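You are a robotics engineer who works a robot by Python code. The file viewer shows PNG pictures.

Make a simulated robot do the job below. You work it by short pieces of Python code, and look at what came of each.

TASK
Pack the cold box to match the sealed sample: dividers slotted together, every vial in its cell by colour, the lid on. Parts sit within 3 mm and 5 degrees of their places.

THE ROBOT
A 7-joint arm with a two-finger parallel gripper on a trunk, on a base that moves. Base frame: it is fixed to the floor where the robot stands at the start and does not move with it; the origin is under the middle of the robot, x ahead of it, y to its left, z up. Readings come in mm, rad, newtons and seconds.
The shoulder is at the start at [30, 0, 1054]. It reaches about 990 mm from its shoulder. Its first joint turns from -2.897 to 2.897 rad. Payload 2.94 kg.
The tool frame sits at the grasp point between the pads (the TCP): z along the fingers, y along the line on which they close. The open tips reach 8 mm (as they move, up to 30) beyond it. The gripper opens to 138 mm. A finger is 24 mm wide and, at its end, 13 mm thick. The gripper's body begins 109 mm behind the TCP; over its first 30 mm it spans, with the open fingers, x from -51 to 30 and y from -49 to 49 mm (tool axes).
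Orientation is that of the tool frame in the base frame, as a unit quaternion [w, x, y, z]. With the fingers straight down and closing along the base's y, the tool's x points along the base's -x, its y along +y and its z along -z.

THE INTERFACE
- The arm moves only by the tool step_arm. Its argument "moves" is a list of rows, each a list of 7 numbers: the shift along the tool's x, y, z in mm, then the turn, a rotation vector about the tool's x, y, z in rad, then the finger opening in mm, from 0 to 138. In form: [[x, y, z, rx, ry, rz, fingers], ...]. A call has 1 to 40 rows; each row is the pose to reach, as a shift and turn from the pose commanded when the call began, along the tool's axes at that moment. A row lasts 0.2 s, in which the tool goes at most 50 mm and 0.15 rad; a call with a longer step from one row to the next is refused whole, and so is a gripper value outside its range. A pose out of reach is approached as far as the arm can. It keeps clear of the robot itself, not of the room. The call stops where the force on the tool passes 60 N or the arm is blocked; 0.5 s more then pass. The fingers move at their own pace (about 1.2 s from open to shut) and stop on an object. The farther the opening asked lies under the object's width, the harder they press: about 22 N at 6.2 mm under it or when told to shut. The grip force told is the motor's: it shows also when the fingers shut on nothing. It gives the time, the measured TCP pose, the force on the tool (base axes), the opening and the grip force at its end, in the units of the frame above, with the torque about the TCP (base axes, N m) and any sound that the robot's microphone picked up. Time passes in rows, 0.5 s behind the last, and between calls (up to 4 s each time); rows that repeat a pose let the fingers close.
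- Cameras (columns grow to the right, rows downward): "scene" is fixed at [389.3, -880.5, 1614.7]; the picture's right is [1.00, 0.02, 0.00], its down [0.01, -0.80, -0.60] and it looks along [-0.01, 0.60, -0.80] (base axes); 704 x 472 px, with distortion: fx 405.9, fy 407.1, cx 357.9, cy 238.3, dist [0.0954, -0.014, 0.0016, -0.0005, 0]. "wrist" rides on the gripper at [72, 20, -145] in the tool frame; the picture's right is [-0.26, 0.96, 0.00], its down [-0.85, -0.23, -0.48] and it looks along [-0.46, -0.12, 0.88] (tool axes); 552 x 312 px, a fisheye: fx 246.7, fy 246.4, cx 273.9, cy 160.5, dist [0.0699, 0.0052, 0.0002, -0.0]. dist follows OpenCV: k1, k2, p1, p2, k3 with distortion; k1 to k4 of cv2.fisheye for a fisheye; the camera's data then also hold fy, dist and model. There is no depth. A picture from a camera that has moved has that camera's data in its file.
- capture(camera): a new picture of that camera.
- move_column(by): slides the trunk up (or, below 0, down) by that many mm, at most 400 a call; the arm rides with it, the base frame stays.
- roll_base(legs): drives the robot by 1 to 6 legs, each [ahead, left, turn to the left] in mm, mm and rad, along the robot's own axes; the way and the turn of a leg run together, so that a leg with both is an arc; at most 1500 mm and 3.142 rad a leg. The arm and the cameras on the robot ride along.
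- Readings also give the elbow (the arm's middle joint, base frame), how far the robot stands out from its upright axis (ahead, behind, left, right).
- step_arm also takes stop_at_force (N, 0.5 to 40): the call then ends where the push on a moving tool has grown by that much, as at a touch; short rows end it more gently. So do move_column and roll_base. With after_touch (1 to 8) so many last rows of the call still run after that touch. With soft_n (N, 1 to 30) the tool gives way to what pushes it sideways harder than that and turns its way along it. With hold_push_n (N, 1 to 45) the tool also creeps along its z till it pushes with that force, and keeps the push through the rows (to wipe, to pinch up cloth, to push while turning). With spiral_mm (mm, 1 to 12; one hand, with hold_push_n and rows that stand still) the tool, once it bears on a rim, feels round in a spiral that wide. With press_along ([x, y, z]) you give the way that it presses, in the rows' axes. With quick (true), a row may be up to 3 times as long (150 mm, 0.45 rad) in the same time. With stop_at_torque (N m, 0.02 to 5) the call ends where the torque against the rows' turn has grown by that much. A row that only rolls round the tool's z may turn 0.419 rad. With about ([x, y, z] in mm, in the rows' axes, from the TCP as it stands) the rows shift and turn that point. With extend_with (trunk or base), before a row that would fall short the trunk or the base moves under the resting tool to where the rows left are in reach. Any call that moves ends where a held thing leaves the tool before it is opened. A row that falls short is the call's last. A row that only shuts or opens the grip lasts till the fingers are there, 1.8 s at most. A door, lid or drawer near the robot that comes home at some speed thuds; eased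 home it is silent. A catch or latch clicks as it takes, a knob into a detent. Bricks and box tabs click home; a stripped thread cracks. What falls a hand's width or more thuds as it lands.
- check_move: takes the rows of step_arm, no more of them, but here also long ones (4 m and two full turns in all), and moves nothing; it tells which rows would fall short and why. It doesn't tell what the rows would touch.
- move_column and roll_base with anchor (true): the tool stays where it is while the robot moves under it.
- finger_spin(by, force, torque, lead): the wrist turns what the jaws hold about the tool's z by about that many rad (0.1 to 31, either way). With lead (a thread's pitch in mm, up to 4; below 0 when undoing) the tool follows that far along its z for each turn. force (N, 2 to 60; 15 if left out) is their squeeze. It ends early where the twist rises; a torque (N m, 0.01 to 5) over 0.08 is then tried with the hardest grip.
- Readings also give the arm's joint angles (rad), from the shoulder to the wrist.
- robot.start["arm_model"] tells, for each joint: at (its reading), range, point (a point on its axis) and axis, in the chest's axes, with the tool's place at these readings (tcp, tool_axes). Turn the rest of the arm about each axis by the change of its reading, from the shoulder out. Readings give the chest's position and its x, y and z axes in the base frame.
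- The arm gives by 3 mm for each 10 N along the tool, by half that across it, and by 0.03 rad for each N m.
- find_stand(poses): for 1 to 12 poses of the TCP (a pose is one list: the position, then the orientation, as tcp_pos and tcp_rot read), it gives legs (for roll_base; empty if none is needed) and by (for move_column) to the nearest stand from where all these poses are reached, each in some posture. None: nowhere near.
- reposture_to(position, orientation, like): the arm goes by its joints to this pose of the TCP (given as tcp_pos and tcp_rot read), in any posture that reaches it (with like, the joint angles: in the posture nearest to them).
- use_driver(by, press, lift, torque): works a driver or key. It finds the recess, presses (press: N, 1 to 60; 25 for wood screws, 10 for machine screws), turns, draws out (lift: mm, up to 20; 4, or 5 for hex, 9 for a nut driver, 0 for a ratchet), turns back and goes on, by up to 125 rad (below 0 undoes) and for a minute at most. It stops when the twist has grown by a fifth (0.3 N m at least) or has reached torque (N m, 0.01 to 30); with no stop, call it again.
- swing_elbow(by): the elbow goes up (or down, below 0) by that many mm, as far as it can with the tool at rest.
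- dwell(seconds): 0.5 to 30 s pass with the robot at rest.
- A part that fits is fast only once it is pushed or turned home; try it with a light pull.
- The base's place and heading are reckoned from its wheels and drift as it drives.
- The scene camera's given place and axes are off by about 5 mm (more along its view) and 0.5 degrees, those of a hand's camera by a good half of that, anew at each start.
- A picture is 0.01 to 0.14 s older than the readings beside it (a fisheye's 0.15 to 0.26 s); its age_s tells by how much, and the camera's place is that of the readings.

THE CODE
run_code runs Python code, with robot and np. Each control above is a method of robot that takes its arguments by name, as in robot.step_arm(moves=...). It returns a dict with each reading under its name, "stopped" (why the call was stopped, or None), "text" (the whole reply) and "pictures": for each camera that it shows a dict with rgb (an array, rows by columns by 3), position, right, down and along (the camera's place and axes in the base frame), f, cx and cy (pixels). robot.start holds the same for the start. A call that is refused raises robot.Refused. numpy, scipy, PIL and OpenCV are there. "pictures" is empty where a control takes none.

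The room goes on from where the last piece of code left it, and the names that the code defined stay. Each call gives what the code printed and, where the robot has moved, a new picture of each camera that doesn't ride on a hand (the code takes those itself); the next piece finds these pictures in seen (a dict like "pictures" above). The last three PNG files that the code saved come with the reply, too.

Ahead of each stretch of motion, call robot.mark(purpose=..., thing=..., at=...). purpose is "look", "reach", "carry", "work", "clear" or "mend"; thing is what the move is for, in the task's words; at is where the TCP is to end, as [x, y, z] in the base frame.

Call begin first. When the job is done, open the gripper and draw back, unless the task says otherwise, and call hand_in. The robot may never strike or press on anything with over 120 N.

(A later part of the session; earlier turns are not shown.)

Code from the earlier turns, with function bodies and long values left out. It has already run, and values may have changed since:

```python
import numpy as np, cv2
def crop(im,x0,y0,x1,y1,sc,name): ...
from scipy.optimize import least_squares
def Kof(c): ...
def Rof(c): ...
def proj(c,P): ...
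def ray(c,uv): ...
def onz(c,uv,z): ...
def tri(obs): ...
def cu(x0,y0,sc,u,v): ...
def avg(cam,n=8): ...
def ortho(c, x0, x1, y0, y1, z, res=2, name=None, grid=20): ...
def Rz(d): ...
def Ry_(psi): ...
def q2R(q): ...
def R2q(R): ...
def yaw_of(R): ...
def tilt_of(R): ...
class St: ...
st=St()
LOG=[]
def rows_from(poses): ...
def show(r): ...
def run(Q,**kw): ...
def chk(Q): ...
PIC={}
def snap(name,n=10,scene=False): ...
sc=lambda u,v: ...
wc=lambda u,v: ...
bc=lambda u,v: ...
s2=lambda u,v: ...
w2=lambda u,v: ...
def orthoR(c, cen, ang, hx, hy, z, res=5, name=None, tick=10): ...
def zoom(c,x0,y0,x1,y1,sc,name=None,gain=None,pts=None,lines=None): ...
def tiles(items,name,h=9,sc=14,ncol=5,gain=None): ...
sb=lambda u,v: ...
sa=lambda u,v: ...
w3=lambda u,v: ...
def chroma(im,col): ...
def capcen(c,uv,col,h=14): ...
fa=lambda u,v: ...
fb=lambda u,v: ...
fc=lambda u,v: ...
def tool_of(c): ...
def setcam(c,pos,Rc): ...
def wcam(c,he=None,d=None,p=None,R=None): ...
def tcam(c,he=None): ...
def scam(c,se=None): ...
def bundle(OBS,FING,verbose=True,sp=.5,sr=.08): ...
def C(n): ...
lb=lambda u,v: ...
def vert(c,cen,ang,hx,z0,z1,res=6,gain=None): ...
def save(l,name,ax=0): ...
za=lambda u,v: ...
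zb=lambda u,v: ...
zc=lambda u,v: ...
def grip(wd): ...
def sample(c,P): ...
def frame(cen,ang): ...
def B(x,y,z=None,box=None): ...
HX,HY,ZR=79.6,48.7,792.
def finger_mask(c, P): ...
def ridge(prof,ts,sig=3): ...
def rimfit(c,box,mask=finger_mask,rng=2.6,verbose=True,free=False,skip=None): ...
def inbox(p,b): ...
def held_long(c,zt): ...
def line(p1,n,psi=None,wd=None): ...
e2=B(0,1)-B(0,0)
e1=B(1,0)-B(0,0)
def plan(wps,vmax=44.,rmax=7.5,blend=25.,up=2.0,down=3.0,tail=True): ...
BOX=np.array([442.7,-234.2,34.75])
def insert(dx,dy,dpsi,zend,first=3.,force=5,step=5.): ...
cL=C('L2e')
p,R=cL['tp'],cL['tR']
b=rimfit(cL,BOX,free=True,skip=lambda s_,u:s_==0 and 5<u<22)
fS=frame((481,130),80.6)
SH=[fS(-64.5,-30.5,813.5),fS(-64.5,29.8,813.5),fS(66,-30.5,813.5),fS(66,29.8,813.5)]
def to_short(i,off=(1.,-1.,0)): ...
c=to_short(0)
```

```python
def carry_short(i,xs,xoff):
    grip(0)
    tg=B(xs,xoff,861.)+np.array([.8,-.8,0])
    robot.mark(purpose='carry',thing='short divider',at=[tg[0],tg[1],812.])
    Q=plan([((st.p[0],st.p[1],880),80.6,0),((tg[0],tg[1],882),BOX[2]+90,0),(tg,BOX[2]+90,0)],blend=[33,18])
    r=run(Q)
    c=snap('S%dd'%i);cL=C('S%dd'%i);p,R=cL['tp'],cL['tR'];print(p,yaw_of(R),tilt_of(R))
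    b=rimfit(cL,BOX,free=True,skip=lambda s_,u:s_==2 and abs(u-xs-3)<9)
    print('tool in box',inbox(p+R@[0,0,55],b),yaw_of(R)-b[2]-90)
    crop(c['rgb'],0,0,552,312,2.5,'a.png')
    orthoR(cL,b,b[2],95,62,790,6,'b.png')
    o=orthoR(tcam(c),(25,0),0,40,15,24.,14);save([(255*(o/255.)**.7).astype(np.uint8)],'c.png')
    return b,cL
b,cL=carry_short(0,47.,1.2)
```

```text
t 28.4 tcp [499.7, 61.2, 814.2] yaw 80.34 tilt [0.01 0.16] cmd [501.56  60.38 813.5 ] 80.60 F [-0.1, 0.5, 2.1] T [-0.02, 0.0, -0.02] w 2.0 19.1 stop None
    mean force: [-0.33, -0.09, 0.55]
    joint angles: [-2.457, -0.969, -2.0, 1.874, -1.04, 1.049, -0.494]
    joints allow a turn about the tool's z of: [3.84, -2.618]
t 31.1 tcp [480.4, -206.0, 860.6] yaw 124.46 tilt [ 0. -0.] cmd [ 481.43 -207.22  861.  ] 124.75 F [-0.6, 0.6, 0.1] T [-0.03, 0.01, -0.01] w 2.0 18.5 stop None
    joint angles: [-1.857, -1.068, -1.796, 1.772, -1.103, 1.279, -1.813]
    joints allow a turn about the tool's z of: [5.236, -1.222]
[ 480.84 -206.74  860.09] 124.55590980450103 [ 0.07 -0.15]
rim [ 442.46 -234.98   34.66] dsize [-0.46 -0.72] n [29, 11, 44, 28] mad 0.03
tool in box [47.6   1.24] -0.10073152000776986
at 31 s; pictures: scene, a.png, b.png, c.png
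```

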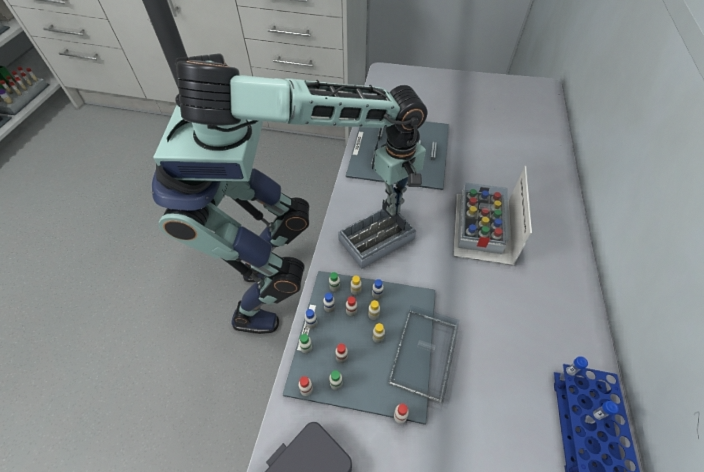

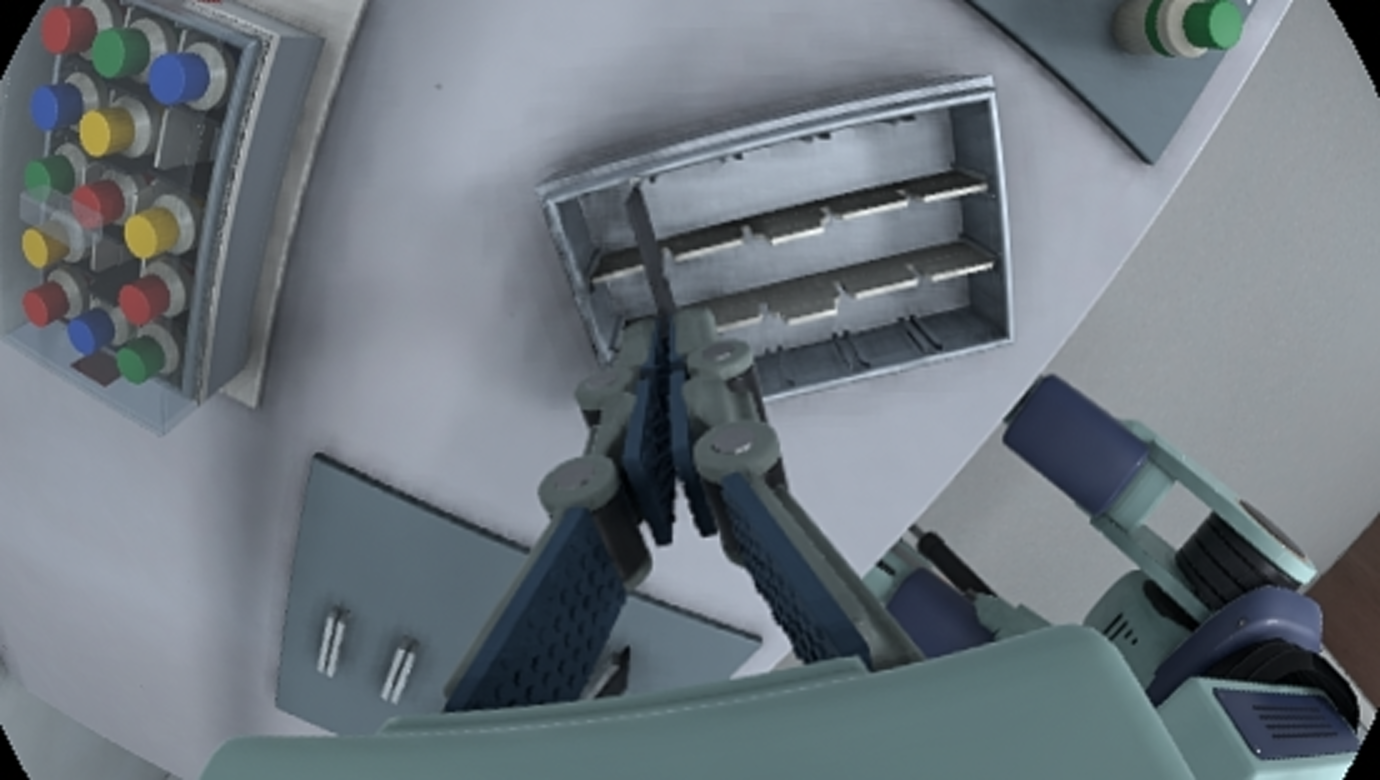

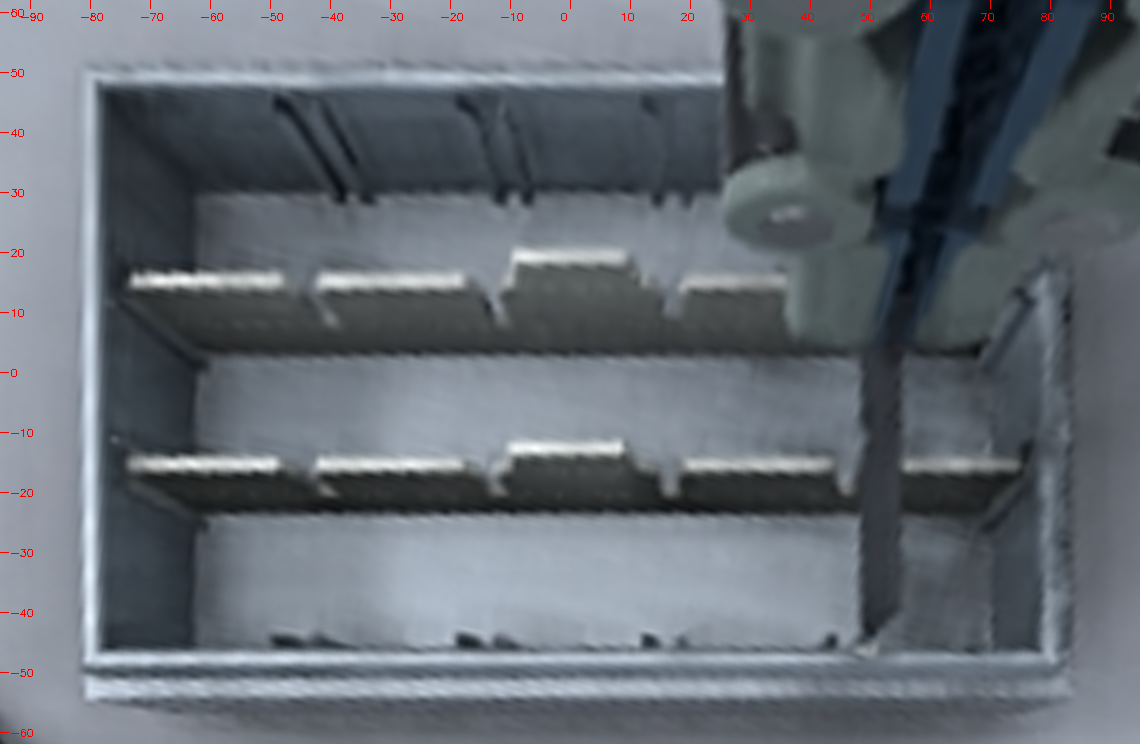

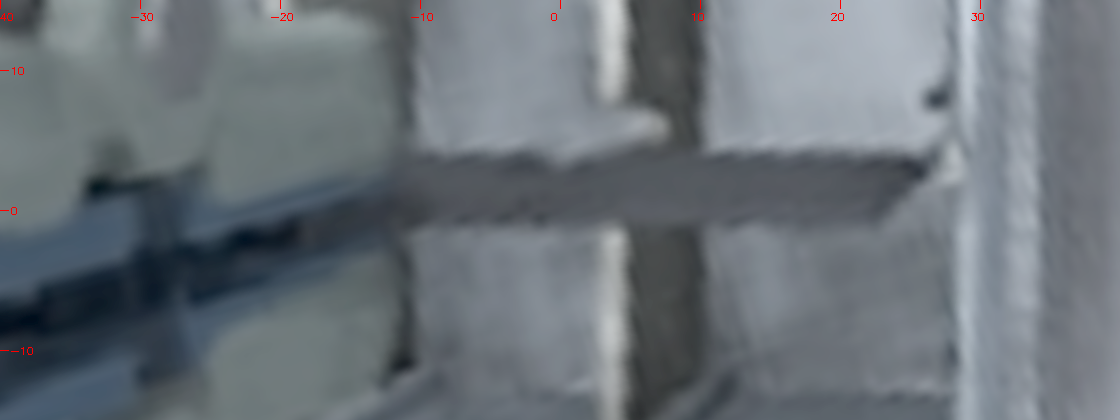

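```python
def rimfit2(c,box,mask=finger_mask,rng=2.8,skip=None,verbose=True):
    box=np.array(box,float);z=ZR
    for it in range(4):
        f=frame(box,box[2]);obs=[];ts=np.arange(-rng,rng+.01,.2) if it==0 else np.arange(-2.,2.01,.2)
        for side,(ax,sg) in enumerate([(0,-1),(0,1),(1,-1),(1,1)]):
            L=HY if ax==0 else HX
            for u in np.arange(-L+6,L-5,3.):
                if skip and skip(side,u): continue
                U,T=np.meshgrid(u+np.linspace(-1.5,1.5,7),ts)
                P=f(sg*HX+T,U,z+0*T) if ax==0 else f(U,sg*HY+T,z+0*T)
                if mask and mask(c,P[[0,-1]][:,[0,-1]]).any(): continue
                t,g=ridge(sample(c,P).mean(1),ts,4)
                if g>.15: obs.append((ax,sg,u,t))
        O=np.array(obs)
        def res(x):
            a=np.radians(x[2])
            return np.where(O[:,0]==0,O[:,3]-x[0]+a*O[:,2]-O[:,1]*x[3]*HX/100,O[:,3]-x[1]-a*O[:,2]-O[:,1]*x[3]*HY/100)
        o=least_squares(lambda x:np.r_[res(x),x[3]*.1],np.zeros(4),loss='cauchy',f_scale=.25)
        cen=f(o.x[0],o.x[1],z);cen=c['position']+(cen-c['position'])/(1+o.x[3]/100)
        box=np.r_[cen[:2],box[2]+o.x[2]];z=cen[2]
    if verbose: print('rim',box,'z %.1f'%z,'n',[int(((O[:,0]==a)&(O[:,1]==b)).sum()) for a,b in [(0,-1),(0,1),(1,-1),(1,1)]],'mad %.2f'%np.median(np.abs(res(o.x))))
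    return box,z
for n in ('L1d','L1e','L2d','L2e','S0d'):
    cL=C(n);b,z=rimfit2(cL,BOX);print(n,inbox(cL['tp']+cL['tR']@[0,0,55],b),'height over rim %.1f'%(cL['tp'][2]-z))
robot.mark(purpose='carry',thing='short divider',at=[st.p[0],st.p[1],812.])
r=insert(-1.0,.9,.1,809.5)
def after(n):
    c=snap(n);cL=C(n);p,R=cL['tp'],cL['tR'];print(p,yaw_of(R),tilt_of(R))
    b,z=rimfit2(cL,BOX);print('tool in box',inbox(p+R@[0,0,40],b),'height over rim %.1f'%(p[2]-z))
    crop(c['rgb'],0,0,552,312,2.5,'a.png')
    orthoR(cL,b,b[2],95,62,z-3.5,6,'b.png');return b,z
b,z=after('S0e')
```

```text
rim [ 441.46 -233.21   34.85] z 791.0 n [29, 5, 23, 50] mad 0.06
L1d [  0.71 -15.57] height over rim 69.8
rim [ 442.21 -234.49   34.73] z 793.1 n [29, 1, 22, 50] mad 0.07
L1e [  1.49 -14.93] height over rim 21.2
rim [ 441.2  -233.44   34.81] z 789.6 n [29, 0, 35, 28] mad 0.06
L2d [ 1.73 17.71] height over rim 68.4
rim [ 443.15 -233.91   34.77] z 792.0 n [29, 0, 34, 24] mad 0.04
L2e [ 3.22 15.98] height over rim 20.4
rim [ 440.9  -234.69   34.65] z 788.6 n [29, 12, 50, 28] mad 0.05
S0d [48.71  0.13] height over rim 71.5
t 34.2 tcp [479.3, -206.7, 813.9] yaw 124.97 tilt [-0.05 -0.1 ] cmd [ 480.1  -207.05  809.5 ] 124.85 F [0.0, 0.6, 0.8] T [0.01, 0.05, 0.04] w 2.0 18.6 stop stopped in row 12: the force on the tool changed by as much as was asked; the commanded pose now lies on the row's line, as far along as the tool got
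    joint angles: [-1.88, -1.127, -1.869, 1.796, -1.176, 1.21, -1.789]
    joints allow a turn about the tool's z of: [5.236, -1.222]
    stopped in row 12: the force on the tool changed by as much as was asked; the commanded pose now lies on the row's line, as far along as the tool got
[ 479.75 -206.84  813.41] 124.9779323168645 [ 0.   -0.16]
rim [ 440.67 -234.66   34.65] z 792.1 n [29, 11, 50, 27] mad 0.07
tool in box [47.9   0.57] height over rim 21.3
at 34 s; pictures: scene, a.png, b.png
```

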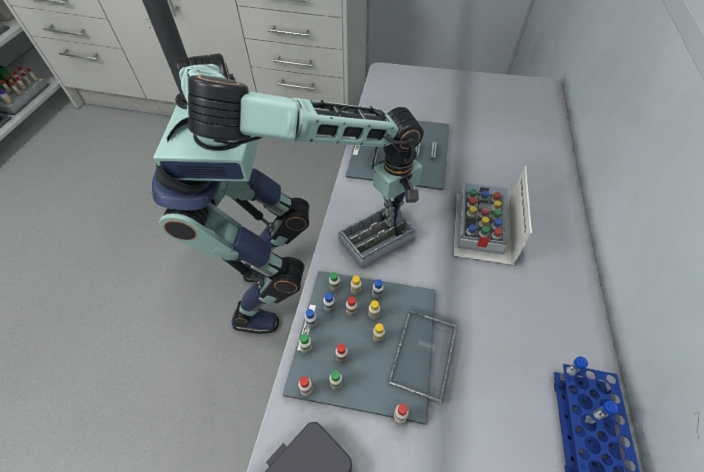

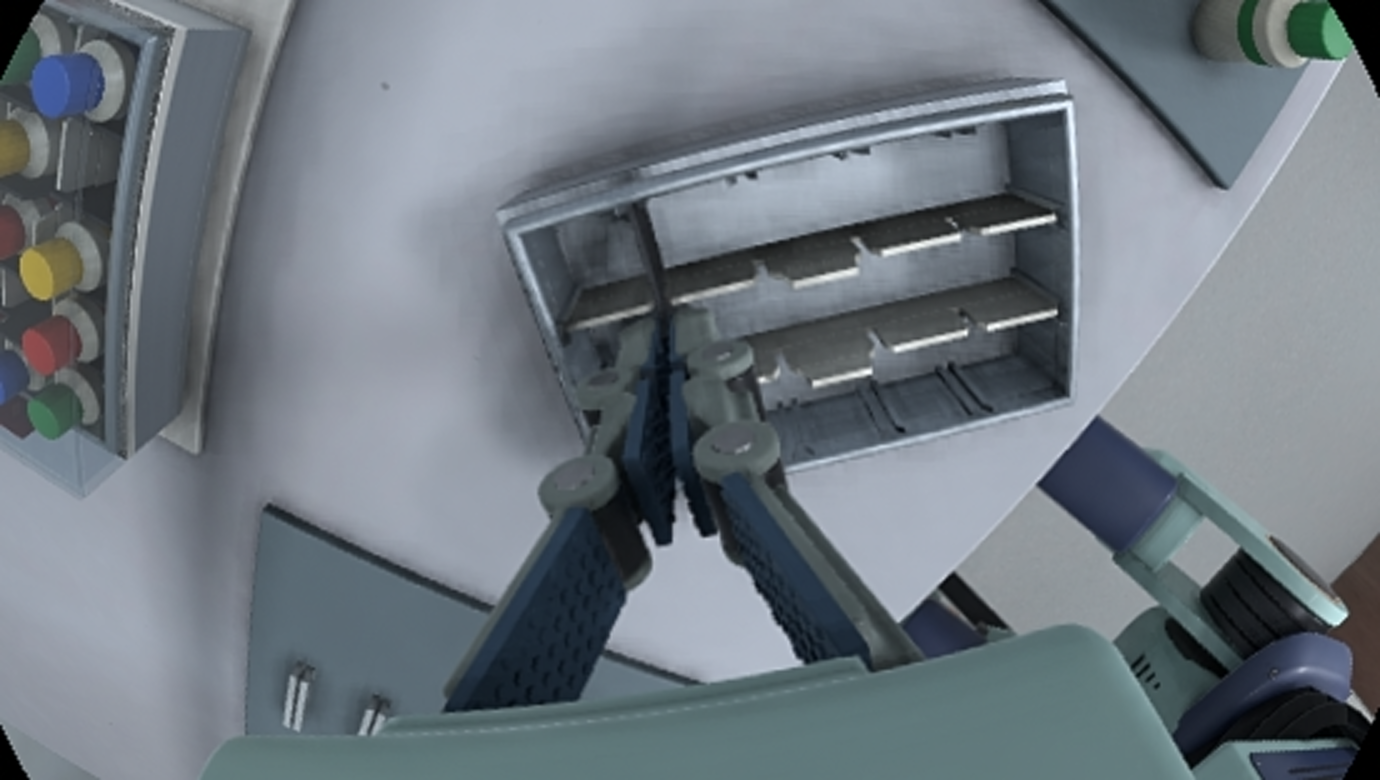

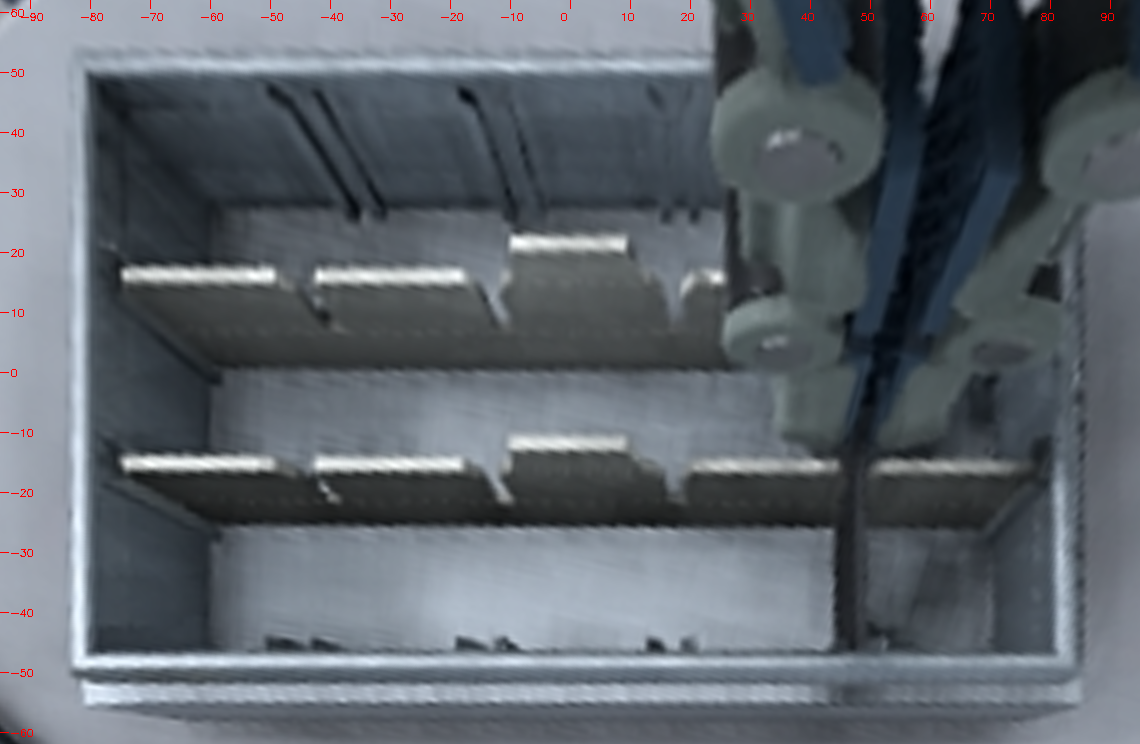

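```python
c=to_short(1,(1.,-.7,0.5))
```

```text
t 34.9 tcp [479.2, -206.7, 813.9] yaw 124.97 tilt [-0.05 -0.1 ] cmd [ 480.1  -207.05  813.6 ] 124.85 F [0.0, 0.1, 0.2] T [-0.01, -0.01, -0.02] w 14.1 0.0 stop None
    mean force: [-0.11, -0.31, 0.43]
    joint angles: [-1.88, -1.127, -1.869, 1.796, -1.176, 1.21, -1.789]
    joints allow a turn about the tool's z of: [5.236, -1.222]
t 37.6 tcp [441.2, 71.1, 812.5] yaw 80.59 tilt [-0.09 -0.07] cmd [442.07  70.53 814.  ] 80.60 F [-0.1, -0.7, -0.4] T [-0.03, -0.01, 0.0] w 14.7 0.1 stop None
    joint angles: [-2.409, -0.878, -1.969, 2.08, -1.047, 0.963, -0.372]
    joints allow a turn about the tool's z of: [3.84, -2.793]
[439.94  72.14 814.26] 80.67065064186457 [ 0.08 -0.24]
at 38 s; pictures: scene, b.png, a.png
```

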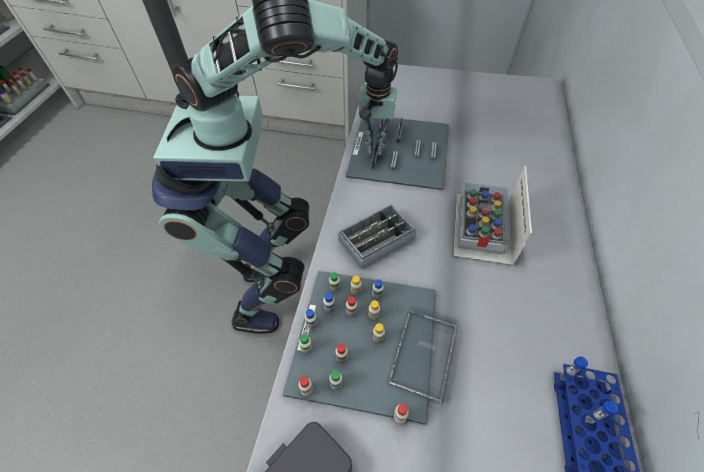

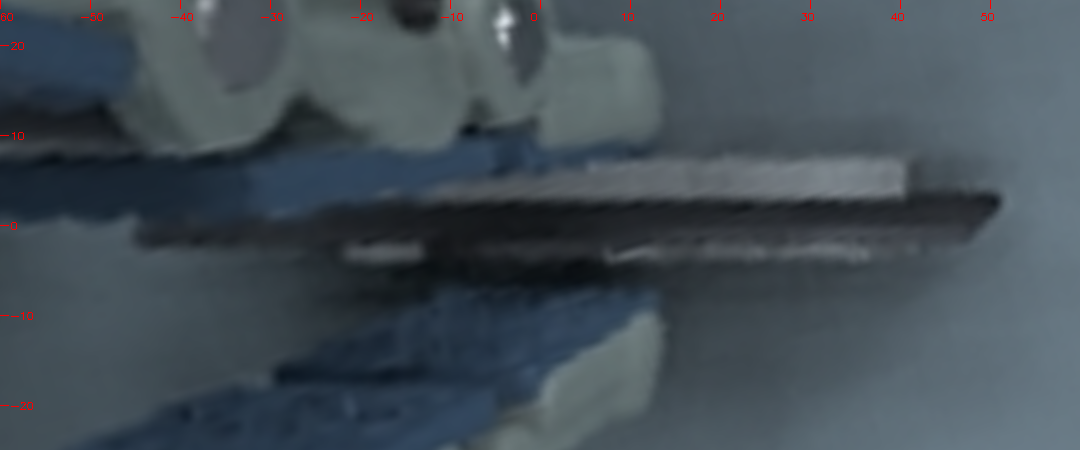

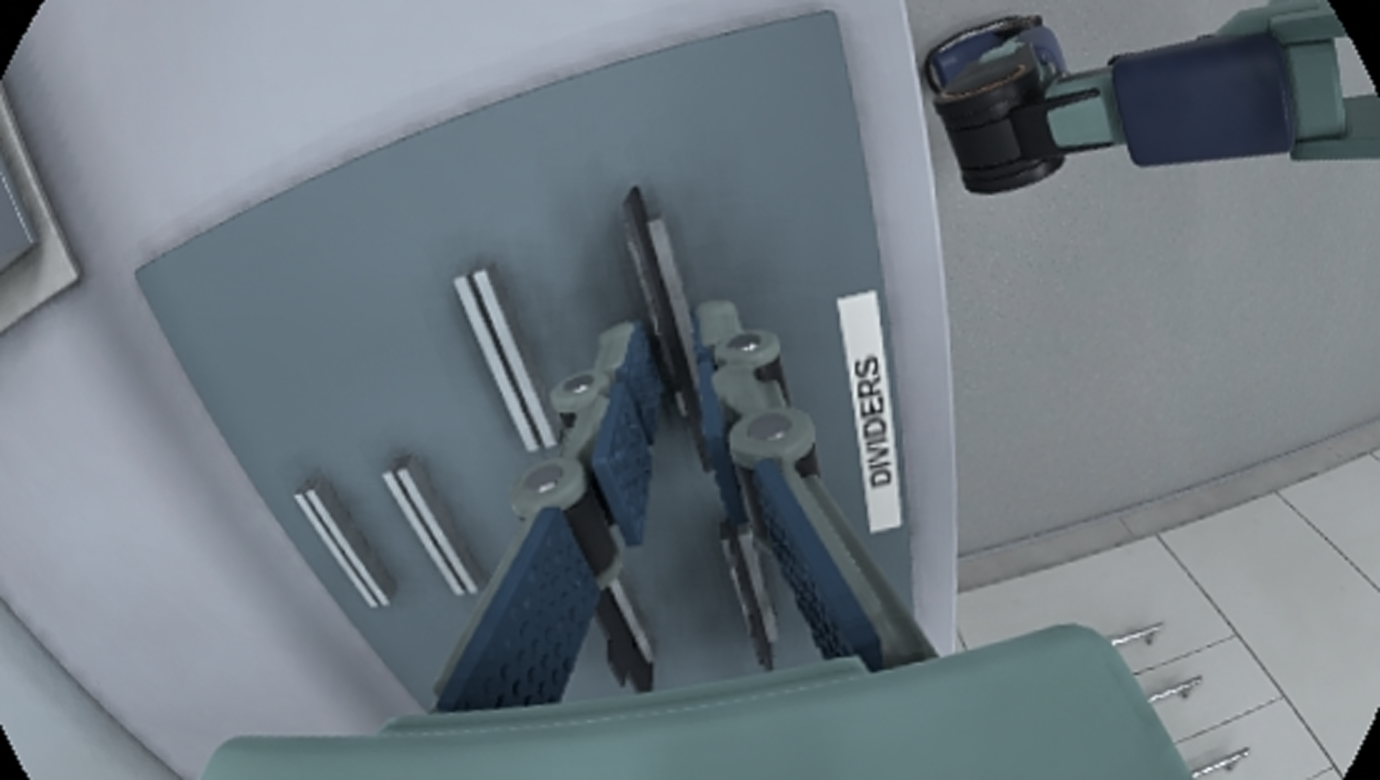

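```python
def carry_short(i,xs,xoff):
    grip(0)
    tg=B(xs,xoff,861.)+np.array([0.,-1.,0])
    robot.mark(purpose='carry',thing='short divider',at=[tg[0],tg[1],813.])
    Q=plan([((st.p[0],st.p[1],880),80.6,0),((tg[0],tg[1],882),BOX[2]+90,0),(tg,BOX[2]+90,0)],blend=[33,18])
    r=run(Q)
    c=snap('S%dd'%i);cL=C('S%dd'%i);p,R=cL['tp'],cL['tR'];print(p,yaw_of(R),tilt_of(R))
    b,z=rimfit2(cL,BOX+[-1,-.3,0],skip=lambda s_,u:s_==2 and abs(u-xs-3)<9)
    print('tool in box',inbox(p+R@[0,0,55],b),yaw_of(R)-b[2]-90,'over rim',p[2]-z)
    crop(c['rgb'],0,0,552,312,2.5,'a.png')
    orthoR(cL,b,b[2],95,62,z-3.5,6,'b.png')
    oo=[orthoR(tcam(k),(25,0),0,40,10,24.,14) for k in (PIC['S0d'],c)];save([(255*(o/255.)**.7).astype(np.uint8) for o in oo],'c.png')
    return b,cL
b,cL=carry_short(1,15.7,1.6)
```

```text
t 38.4 tcp [441.2, 71.1, 812.6] yaw 80.59 tilt [-0.09 -0.07] cmd [442.07  70.53 814.  ] 80.60 F [0.3, -0.6, -0.4] T [-0.01, 0.0, -0.03] w 2.0 18.4 stop None
    mean force: [0.23, -0.02, 0.08]
    joint angles: [-2.409, -0.878, -1.969, 2.08, -1.047, 0.963, -0.372]
    joints allow a turn about the tool's z of: [3.84, -2.793]
t 41.2 tcp [452.9, -223.9, 858.9] yaw 124.72 tilt [-0.21 -0.15] cmd [ 454.69 -224.94  861.  ] 124.75 F [0.2, -0.4, -0.9] T [0.03, -0.01, -0.02] w 2.0 18.1 stop None
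    joint angles: [-1.763, -1.07, -1.768, 1.834, -1.119, 1.281, -1.84]
    joints allow a turn about the tool's z of: [5.236, -1.222]
[ 453.42 -223.64  859.42] 124.84427172666213 [-0.08 -0.26]
rim [ 441.25 -233.39   34.71] z 791.9 n [29, 23, 44, 17] mad 0.11
tool in box [15.35  0.93] 0.1319772916762787 over rim 67.5266575656442
at 41 s; pictures: scene, a.png, b.png, c.png
```

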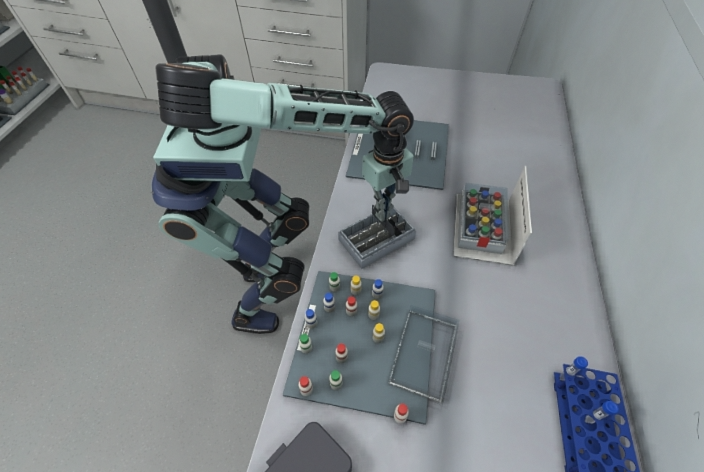

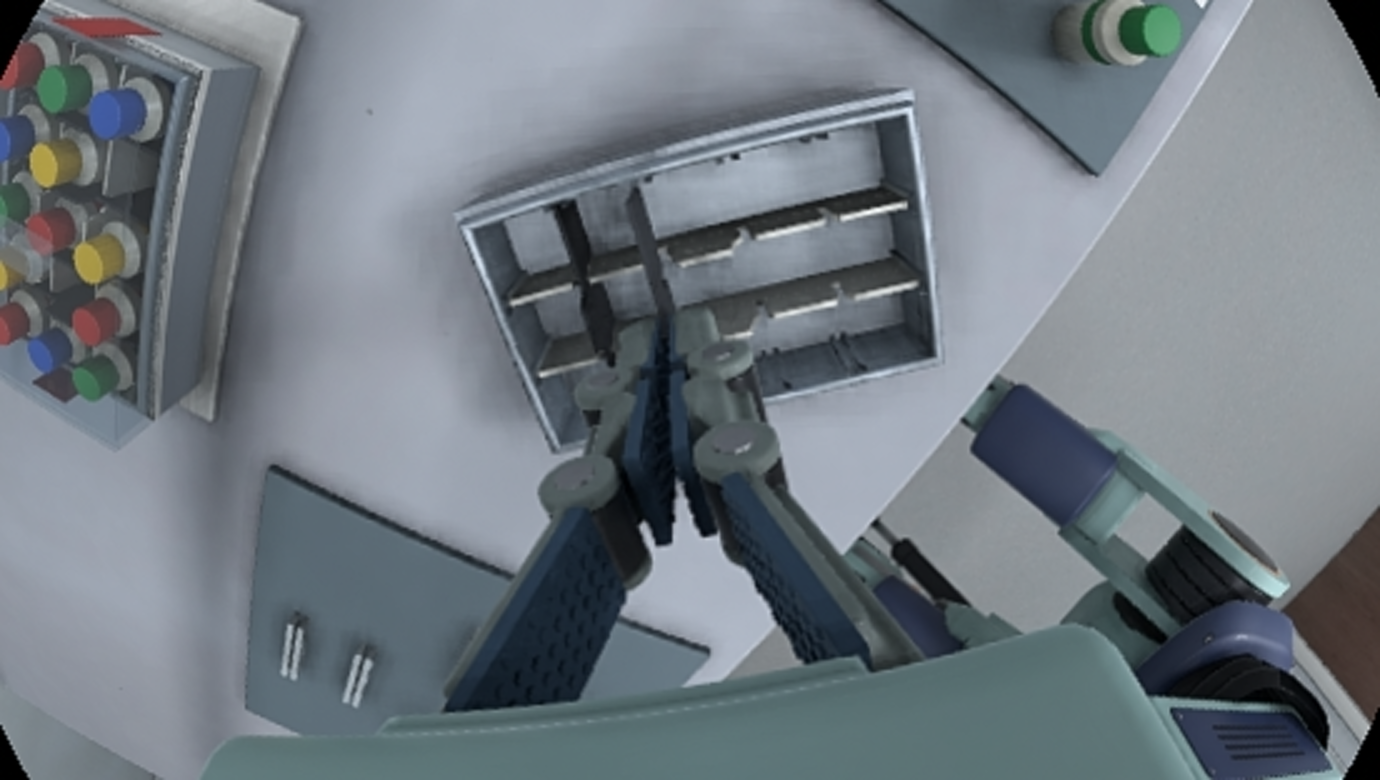

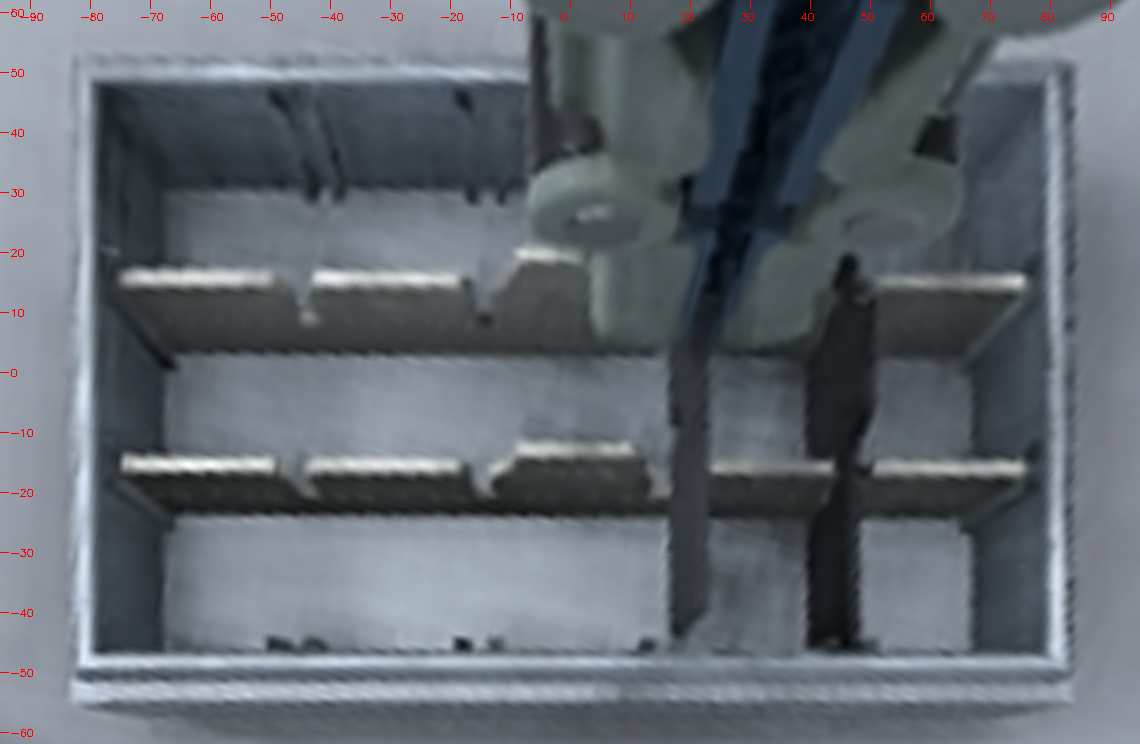

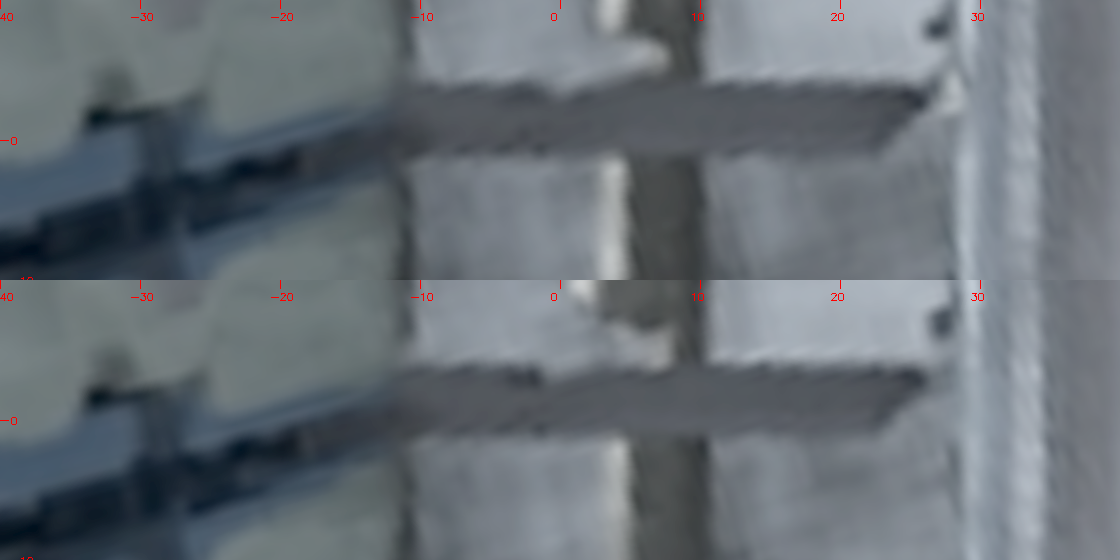

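```python
r=insert(.5,0.,-.1,810.5)
b,z=after('S1e')
```

```text
t 44.3 tcp [453.5, -224.3, 813.6] yaw 124.72 tilt [-0.21 -0.15] cmd [ 455.1  -224.65  810.5 ] 124.65 F [-0.4, 0.3, 0.1] T [-0.01, 0.01, 0.02] w 2.0 18.2 stop stopped in row 12: the force on the tool changed by as much as was asked; the commanded pose now lies on the row's line, as far along as the tool got
    joint angles: [-1.792, -1.127, -1.847, 1.852, -1.196, 1.211, -1.806]
    joints allow a turn about the tool's z of: [5.236, -1.222]
    stopped in row 12: the force on the tool changed by as much as was asked; the commanded pose now lies on the row's line, as far along as the tool got
[ 453.64 -223.73  813.86] 124.79141487281552 [-0.17 -0.26]
rim [ 441.04 -233.4    34.68] z 793.8 n [29, 23, 50, 16] mad 0.12
tool in box [15.66  0.71] height over rim 20.1
at 44 s; pictures: scene, a.png, b.png
```

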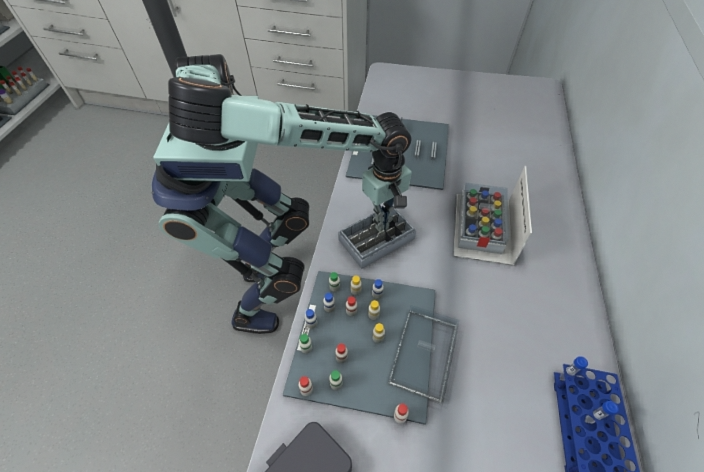

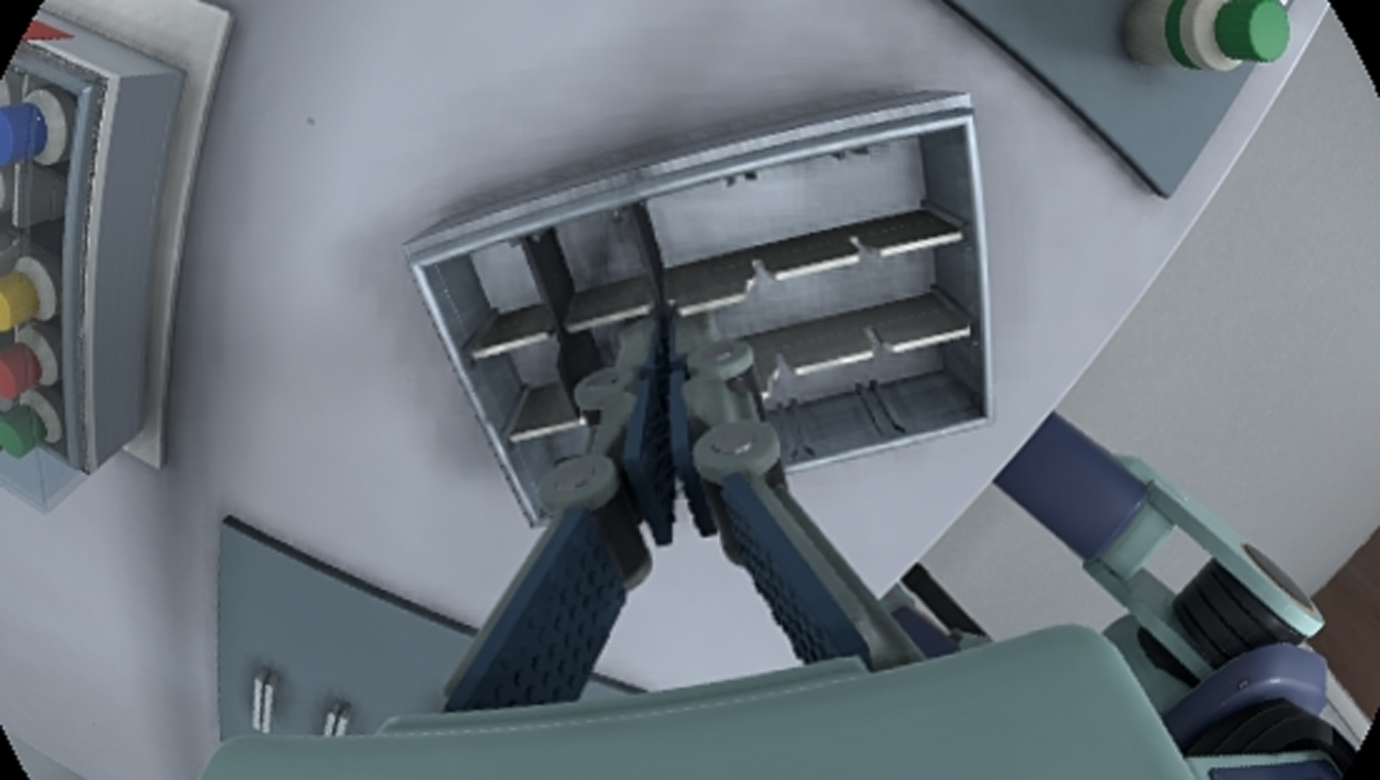

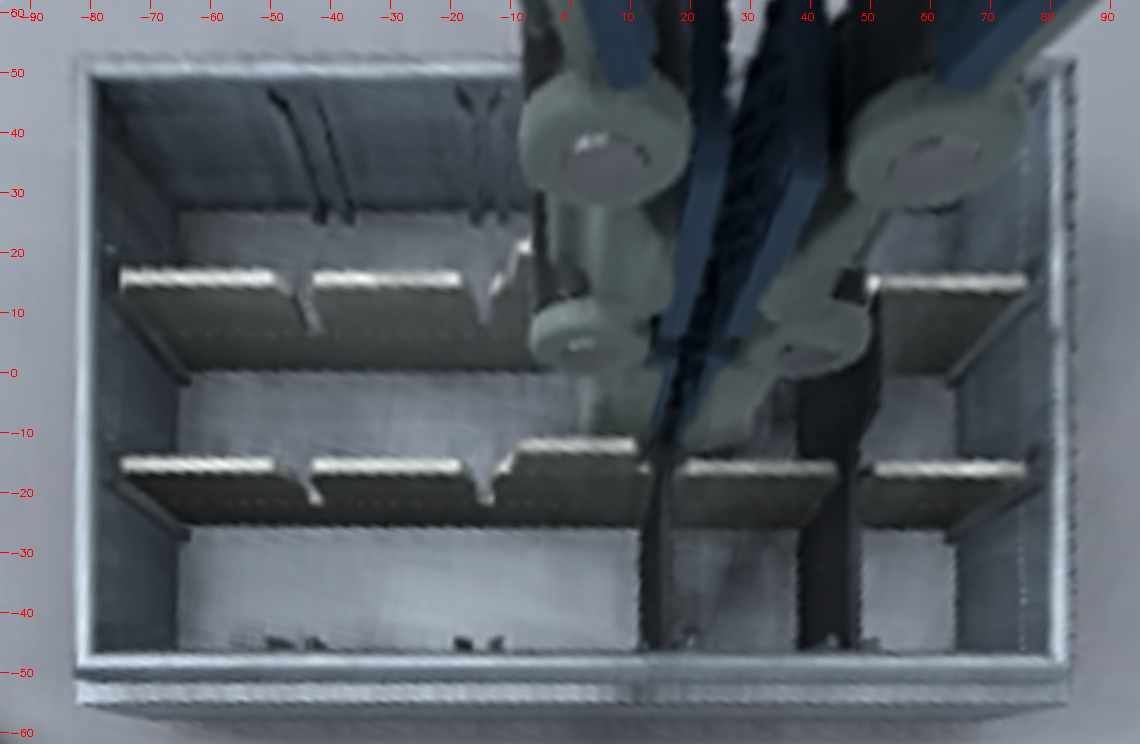

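```python
c=to_short(2,(1.,-1.3,0.5))
```

```text
t 45.3 tcp [453.5, -224.3, 813.7] yaw 124.72 tilt [-0.21 -0.15] cmd [ 455.1  -224.65  813.3 ] 124.65 F [-0.1, 0.8, -0.1] T [-0.01, 0.0, 0.0] w 13.9 0.1 stop None
    mean force: [-0.17, 0.15, 0.11]
    joint angles: [-1.792, -1.127, -1.847, 1.852, -1.196, 1.211, -1.806]
    joints allow a turn about the tool's z of: [5.236, -1.222]
t 48.7 tcp [522.8, 188.7, 815.9] yaw 80.67 tilt [ 0.07 -0.09] cmd [522.87 188.83 814.  ] 80.60 F [0.1, -0.4, -0.5] T [0.0, -0.01, 0.03] w 15.4 0.1 stop None
    joint angles: [-2.791, -1.045, -2.025, 1.663, -1.033, 1.134, -0.344]
    joints allow a turn about the tool's z of: [3.316, -2.793]
[522.53 188.3  815.63] 80.76904659223959 [-0.08 -0.28]
at 49 s; pictures: scene, b.png, a.png
```

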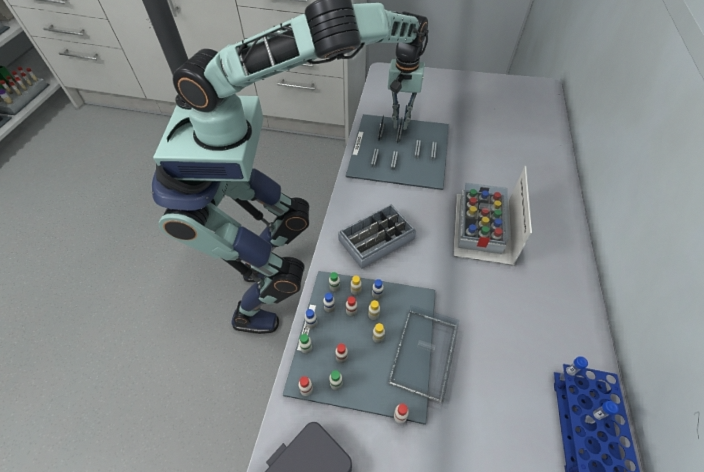

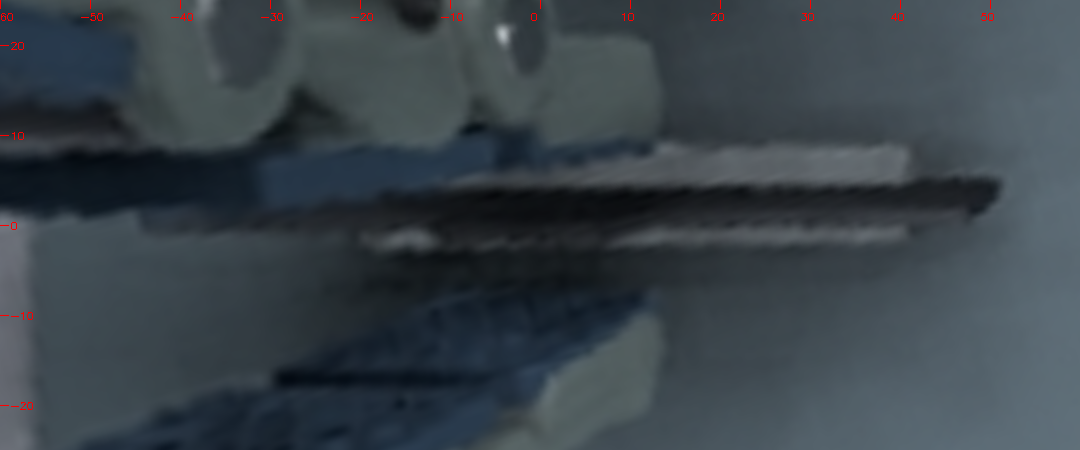

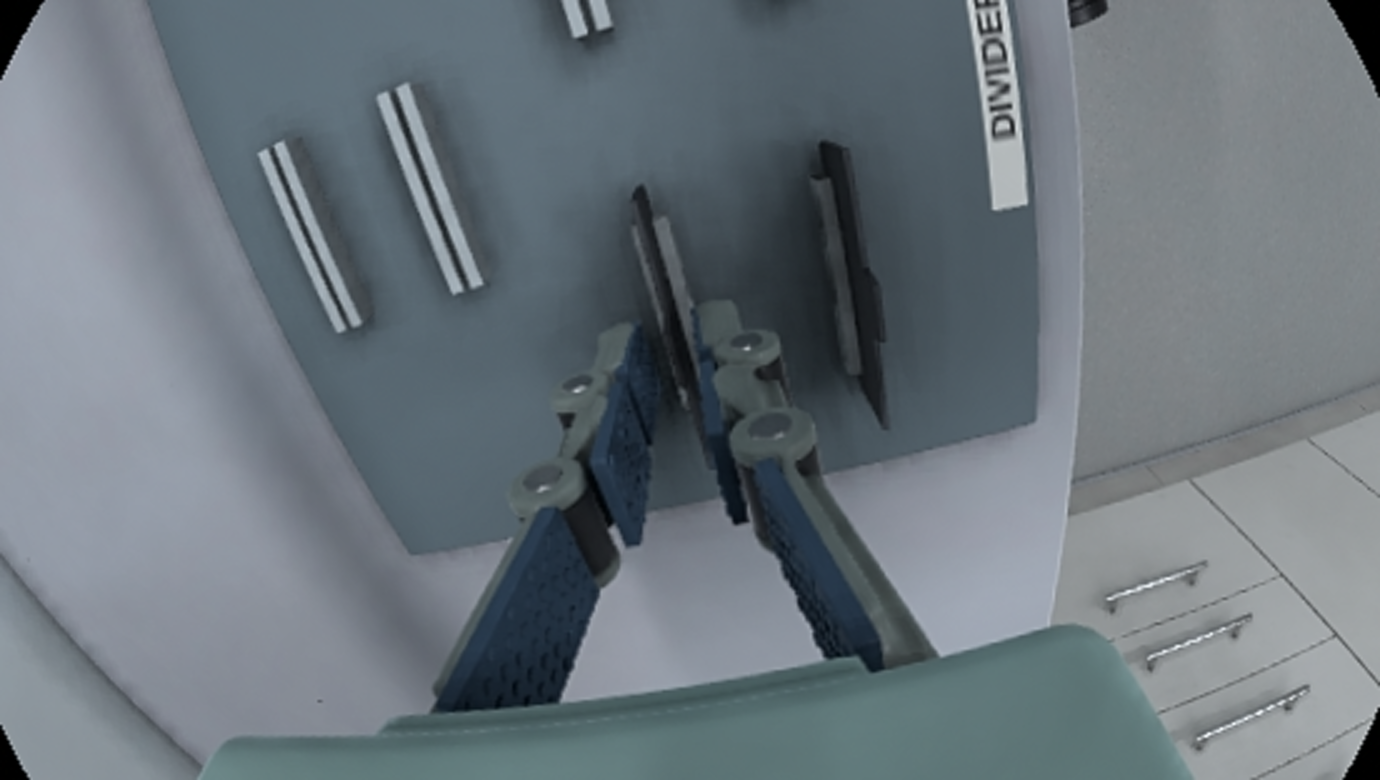

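```python
b,cL=carry_short(2,-15.3,1.4)
```

```text
t 49.5 tcp [522.7, 189.1, 815.9] yaw 80.67 tilt [ 0.07 -0.09] cmd [522.87 188.83 814.  ] 80.60 F [-0.3, 0.2, 0.8] T [0.02, 0.01, -0.04] w 2.0 18.6 stop None
    mean force: [-0.08, 0.02, 0.16]
    joint angles: [-2.791, -1.045, -2.025, 1.663, -1.033, 1.136, -0.342]
    joints allow a turn about the tool's z of: [3.316, -2.793]
t 52.8 tcp [429.7, -242.6, 860.7] yaw 124.56 tilt [ 0.25 -0.26] cmd [ 429.33 -242.77  861.  ] 124.75 F [0.0, -0.2, -0.6] T [-0.01, -0.04, 0.02] w 2.0 18.1 stop None
    joint angles: [-1.665, -1.077, -1.731, 1.888, -1.138, 1.281, -1.866]
    joints allow a turn about the tool's z of: [5.411, -1.222]
[ 428.99 -243.56  860.49] 124.69807810931496 [ 0.23 -0.25]
rim [ 442.5  -234.57   34.72] z 791.0 n [29, 29, 44, 8] mad 0.11
tool in box [-16.17  -0.02] -0.023468676655397758 over rim 69.46465349020423
at 53 s; pictures: scene, a.png, b.png, c.png
```

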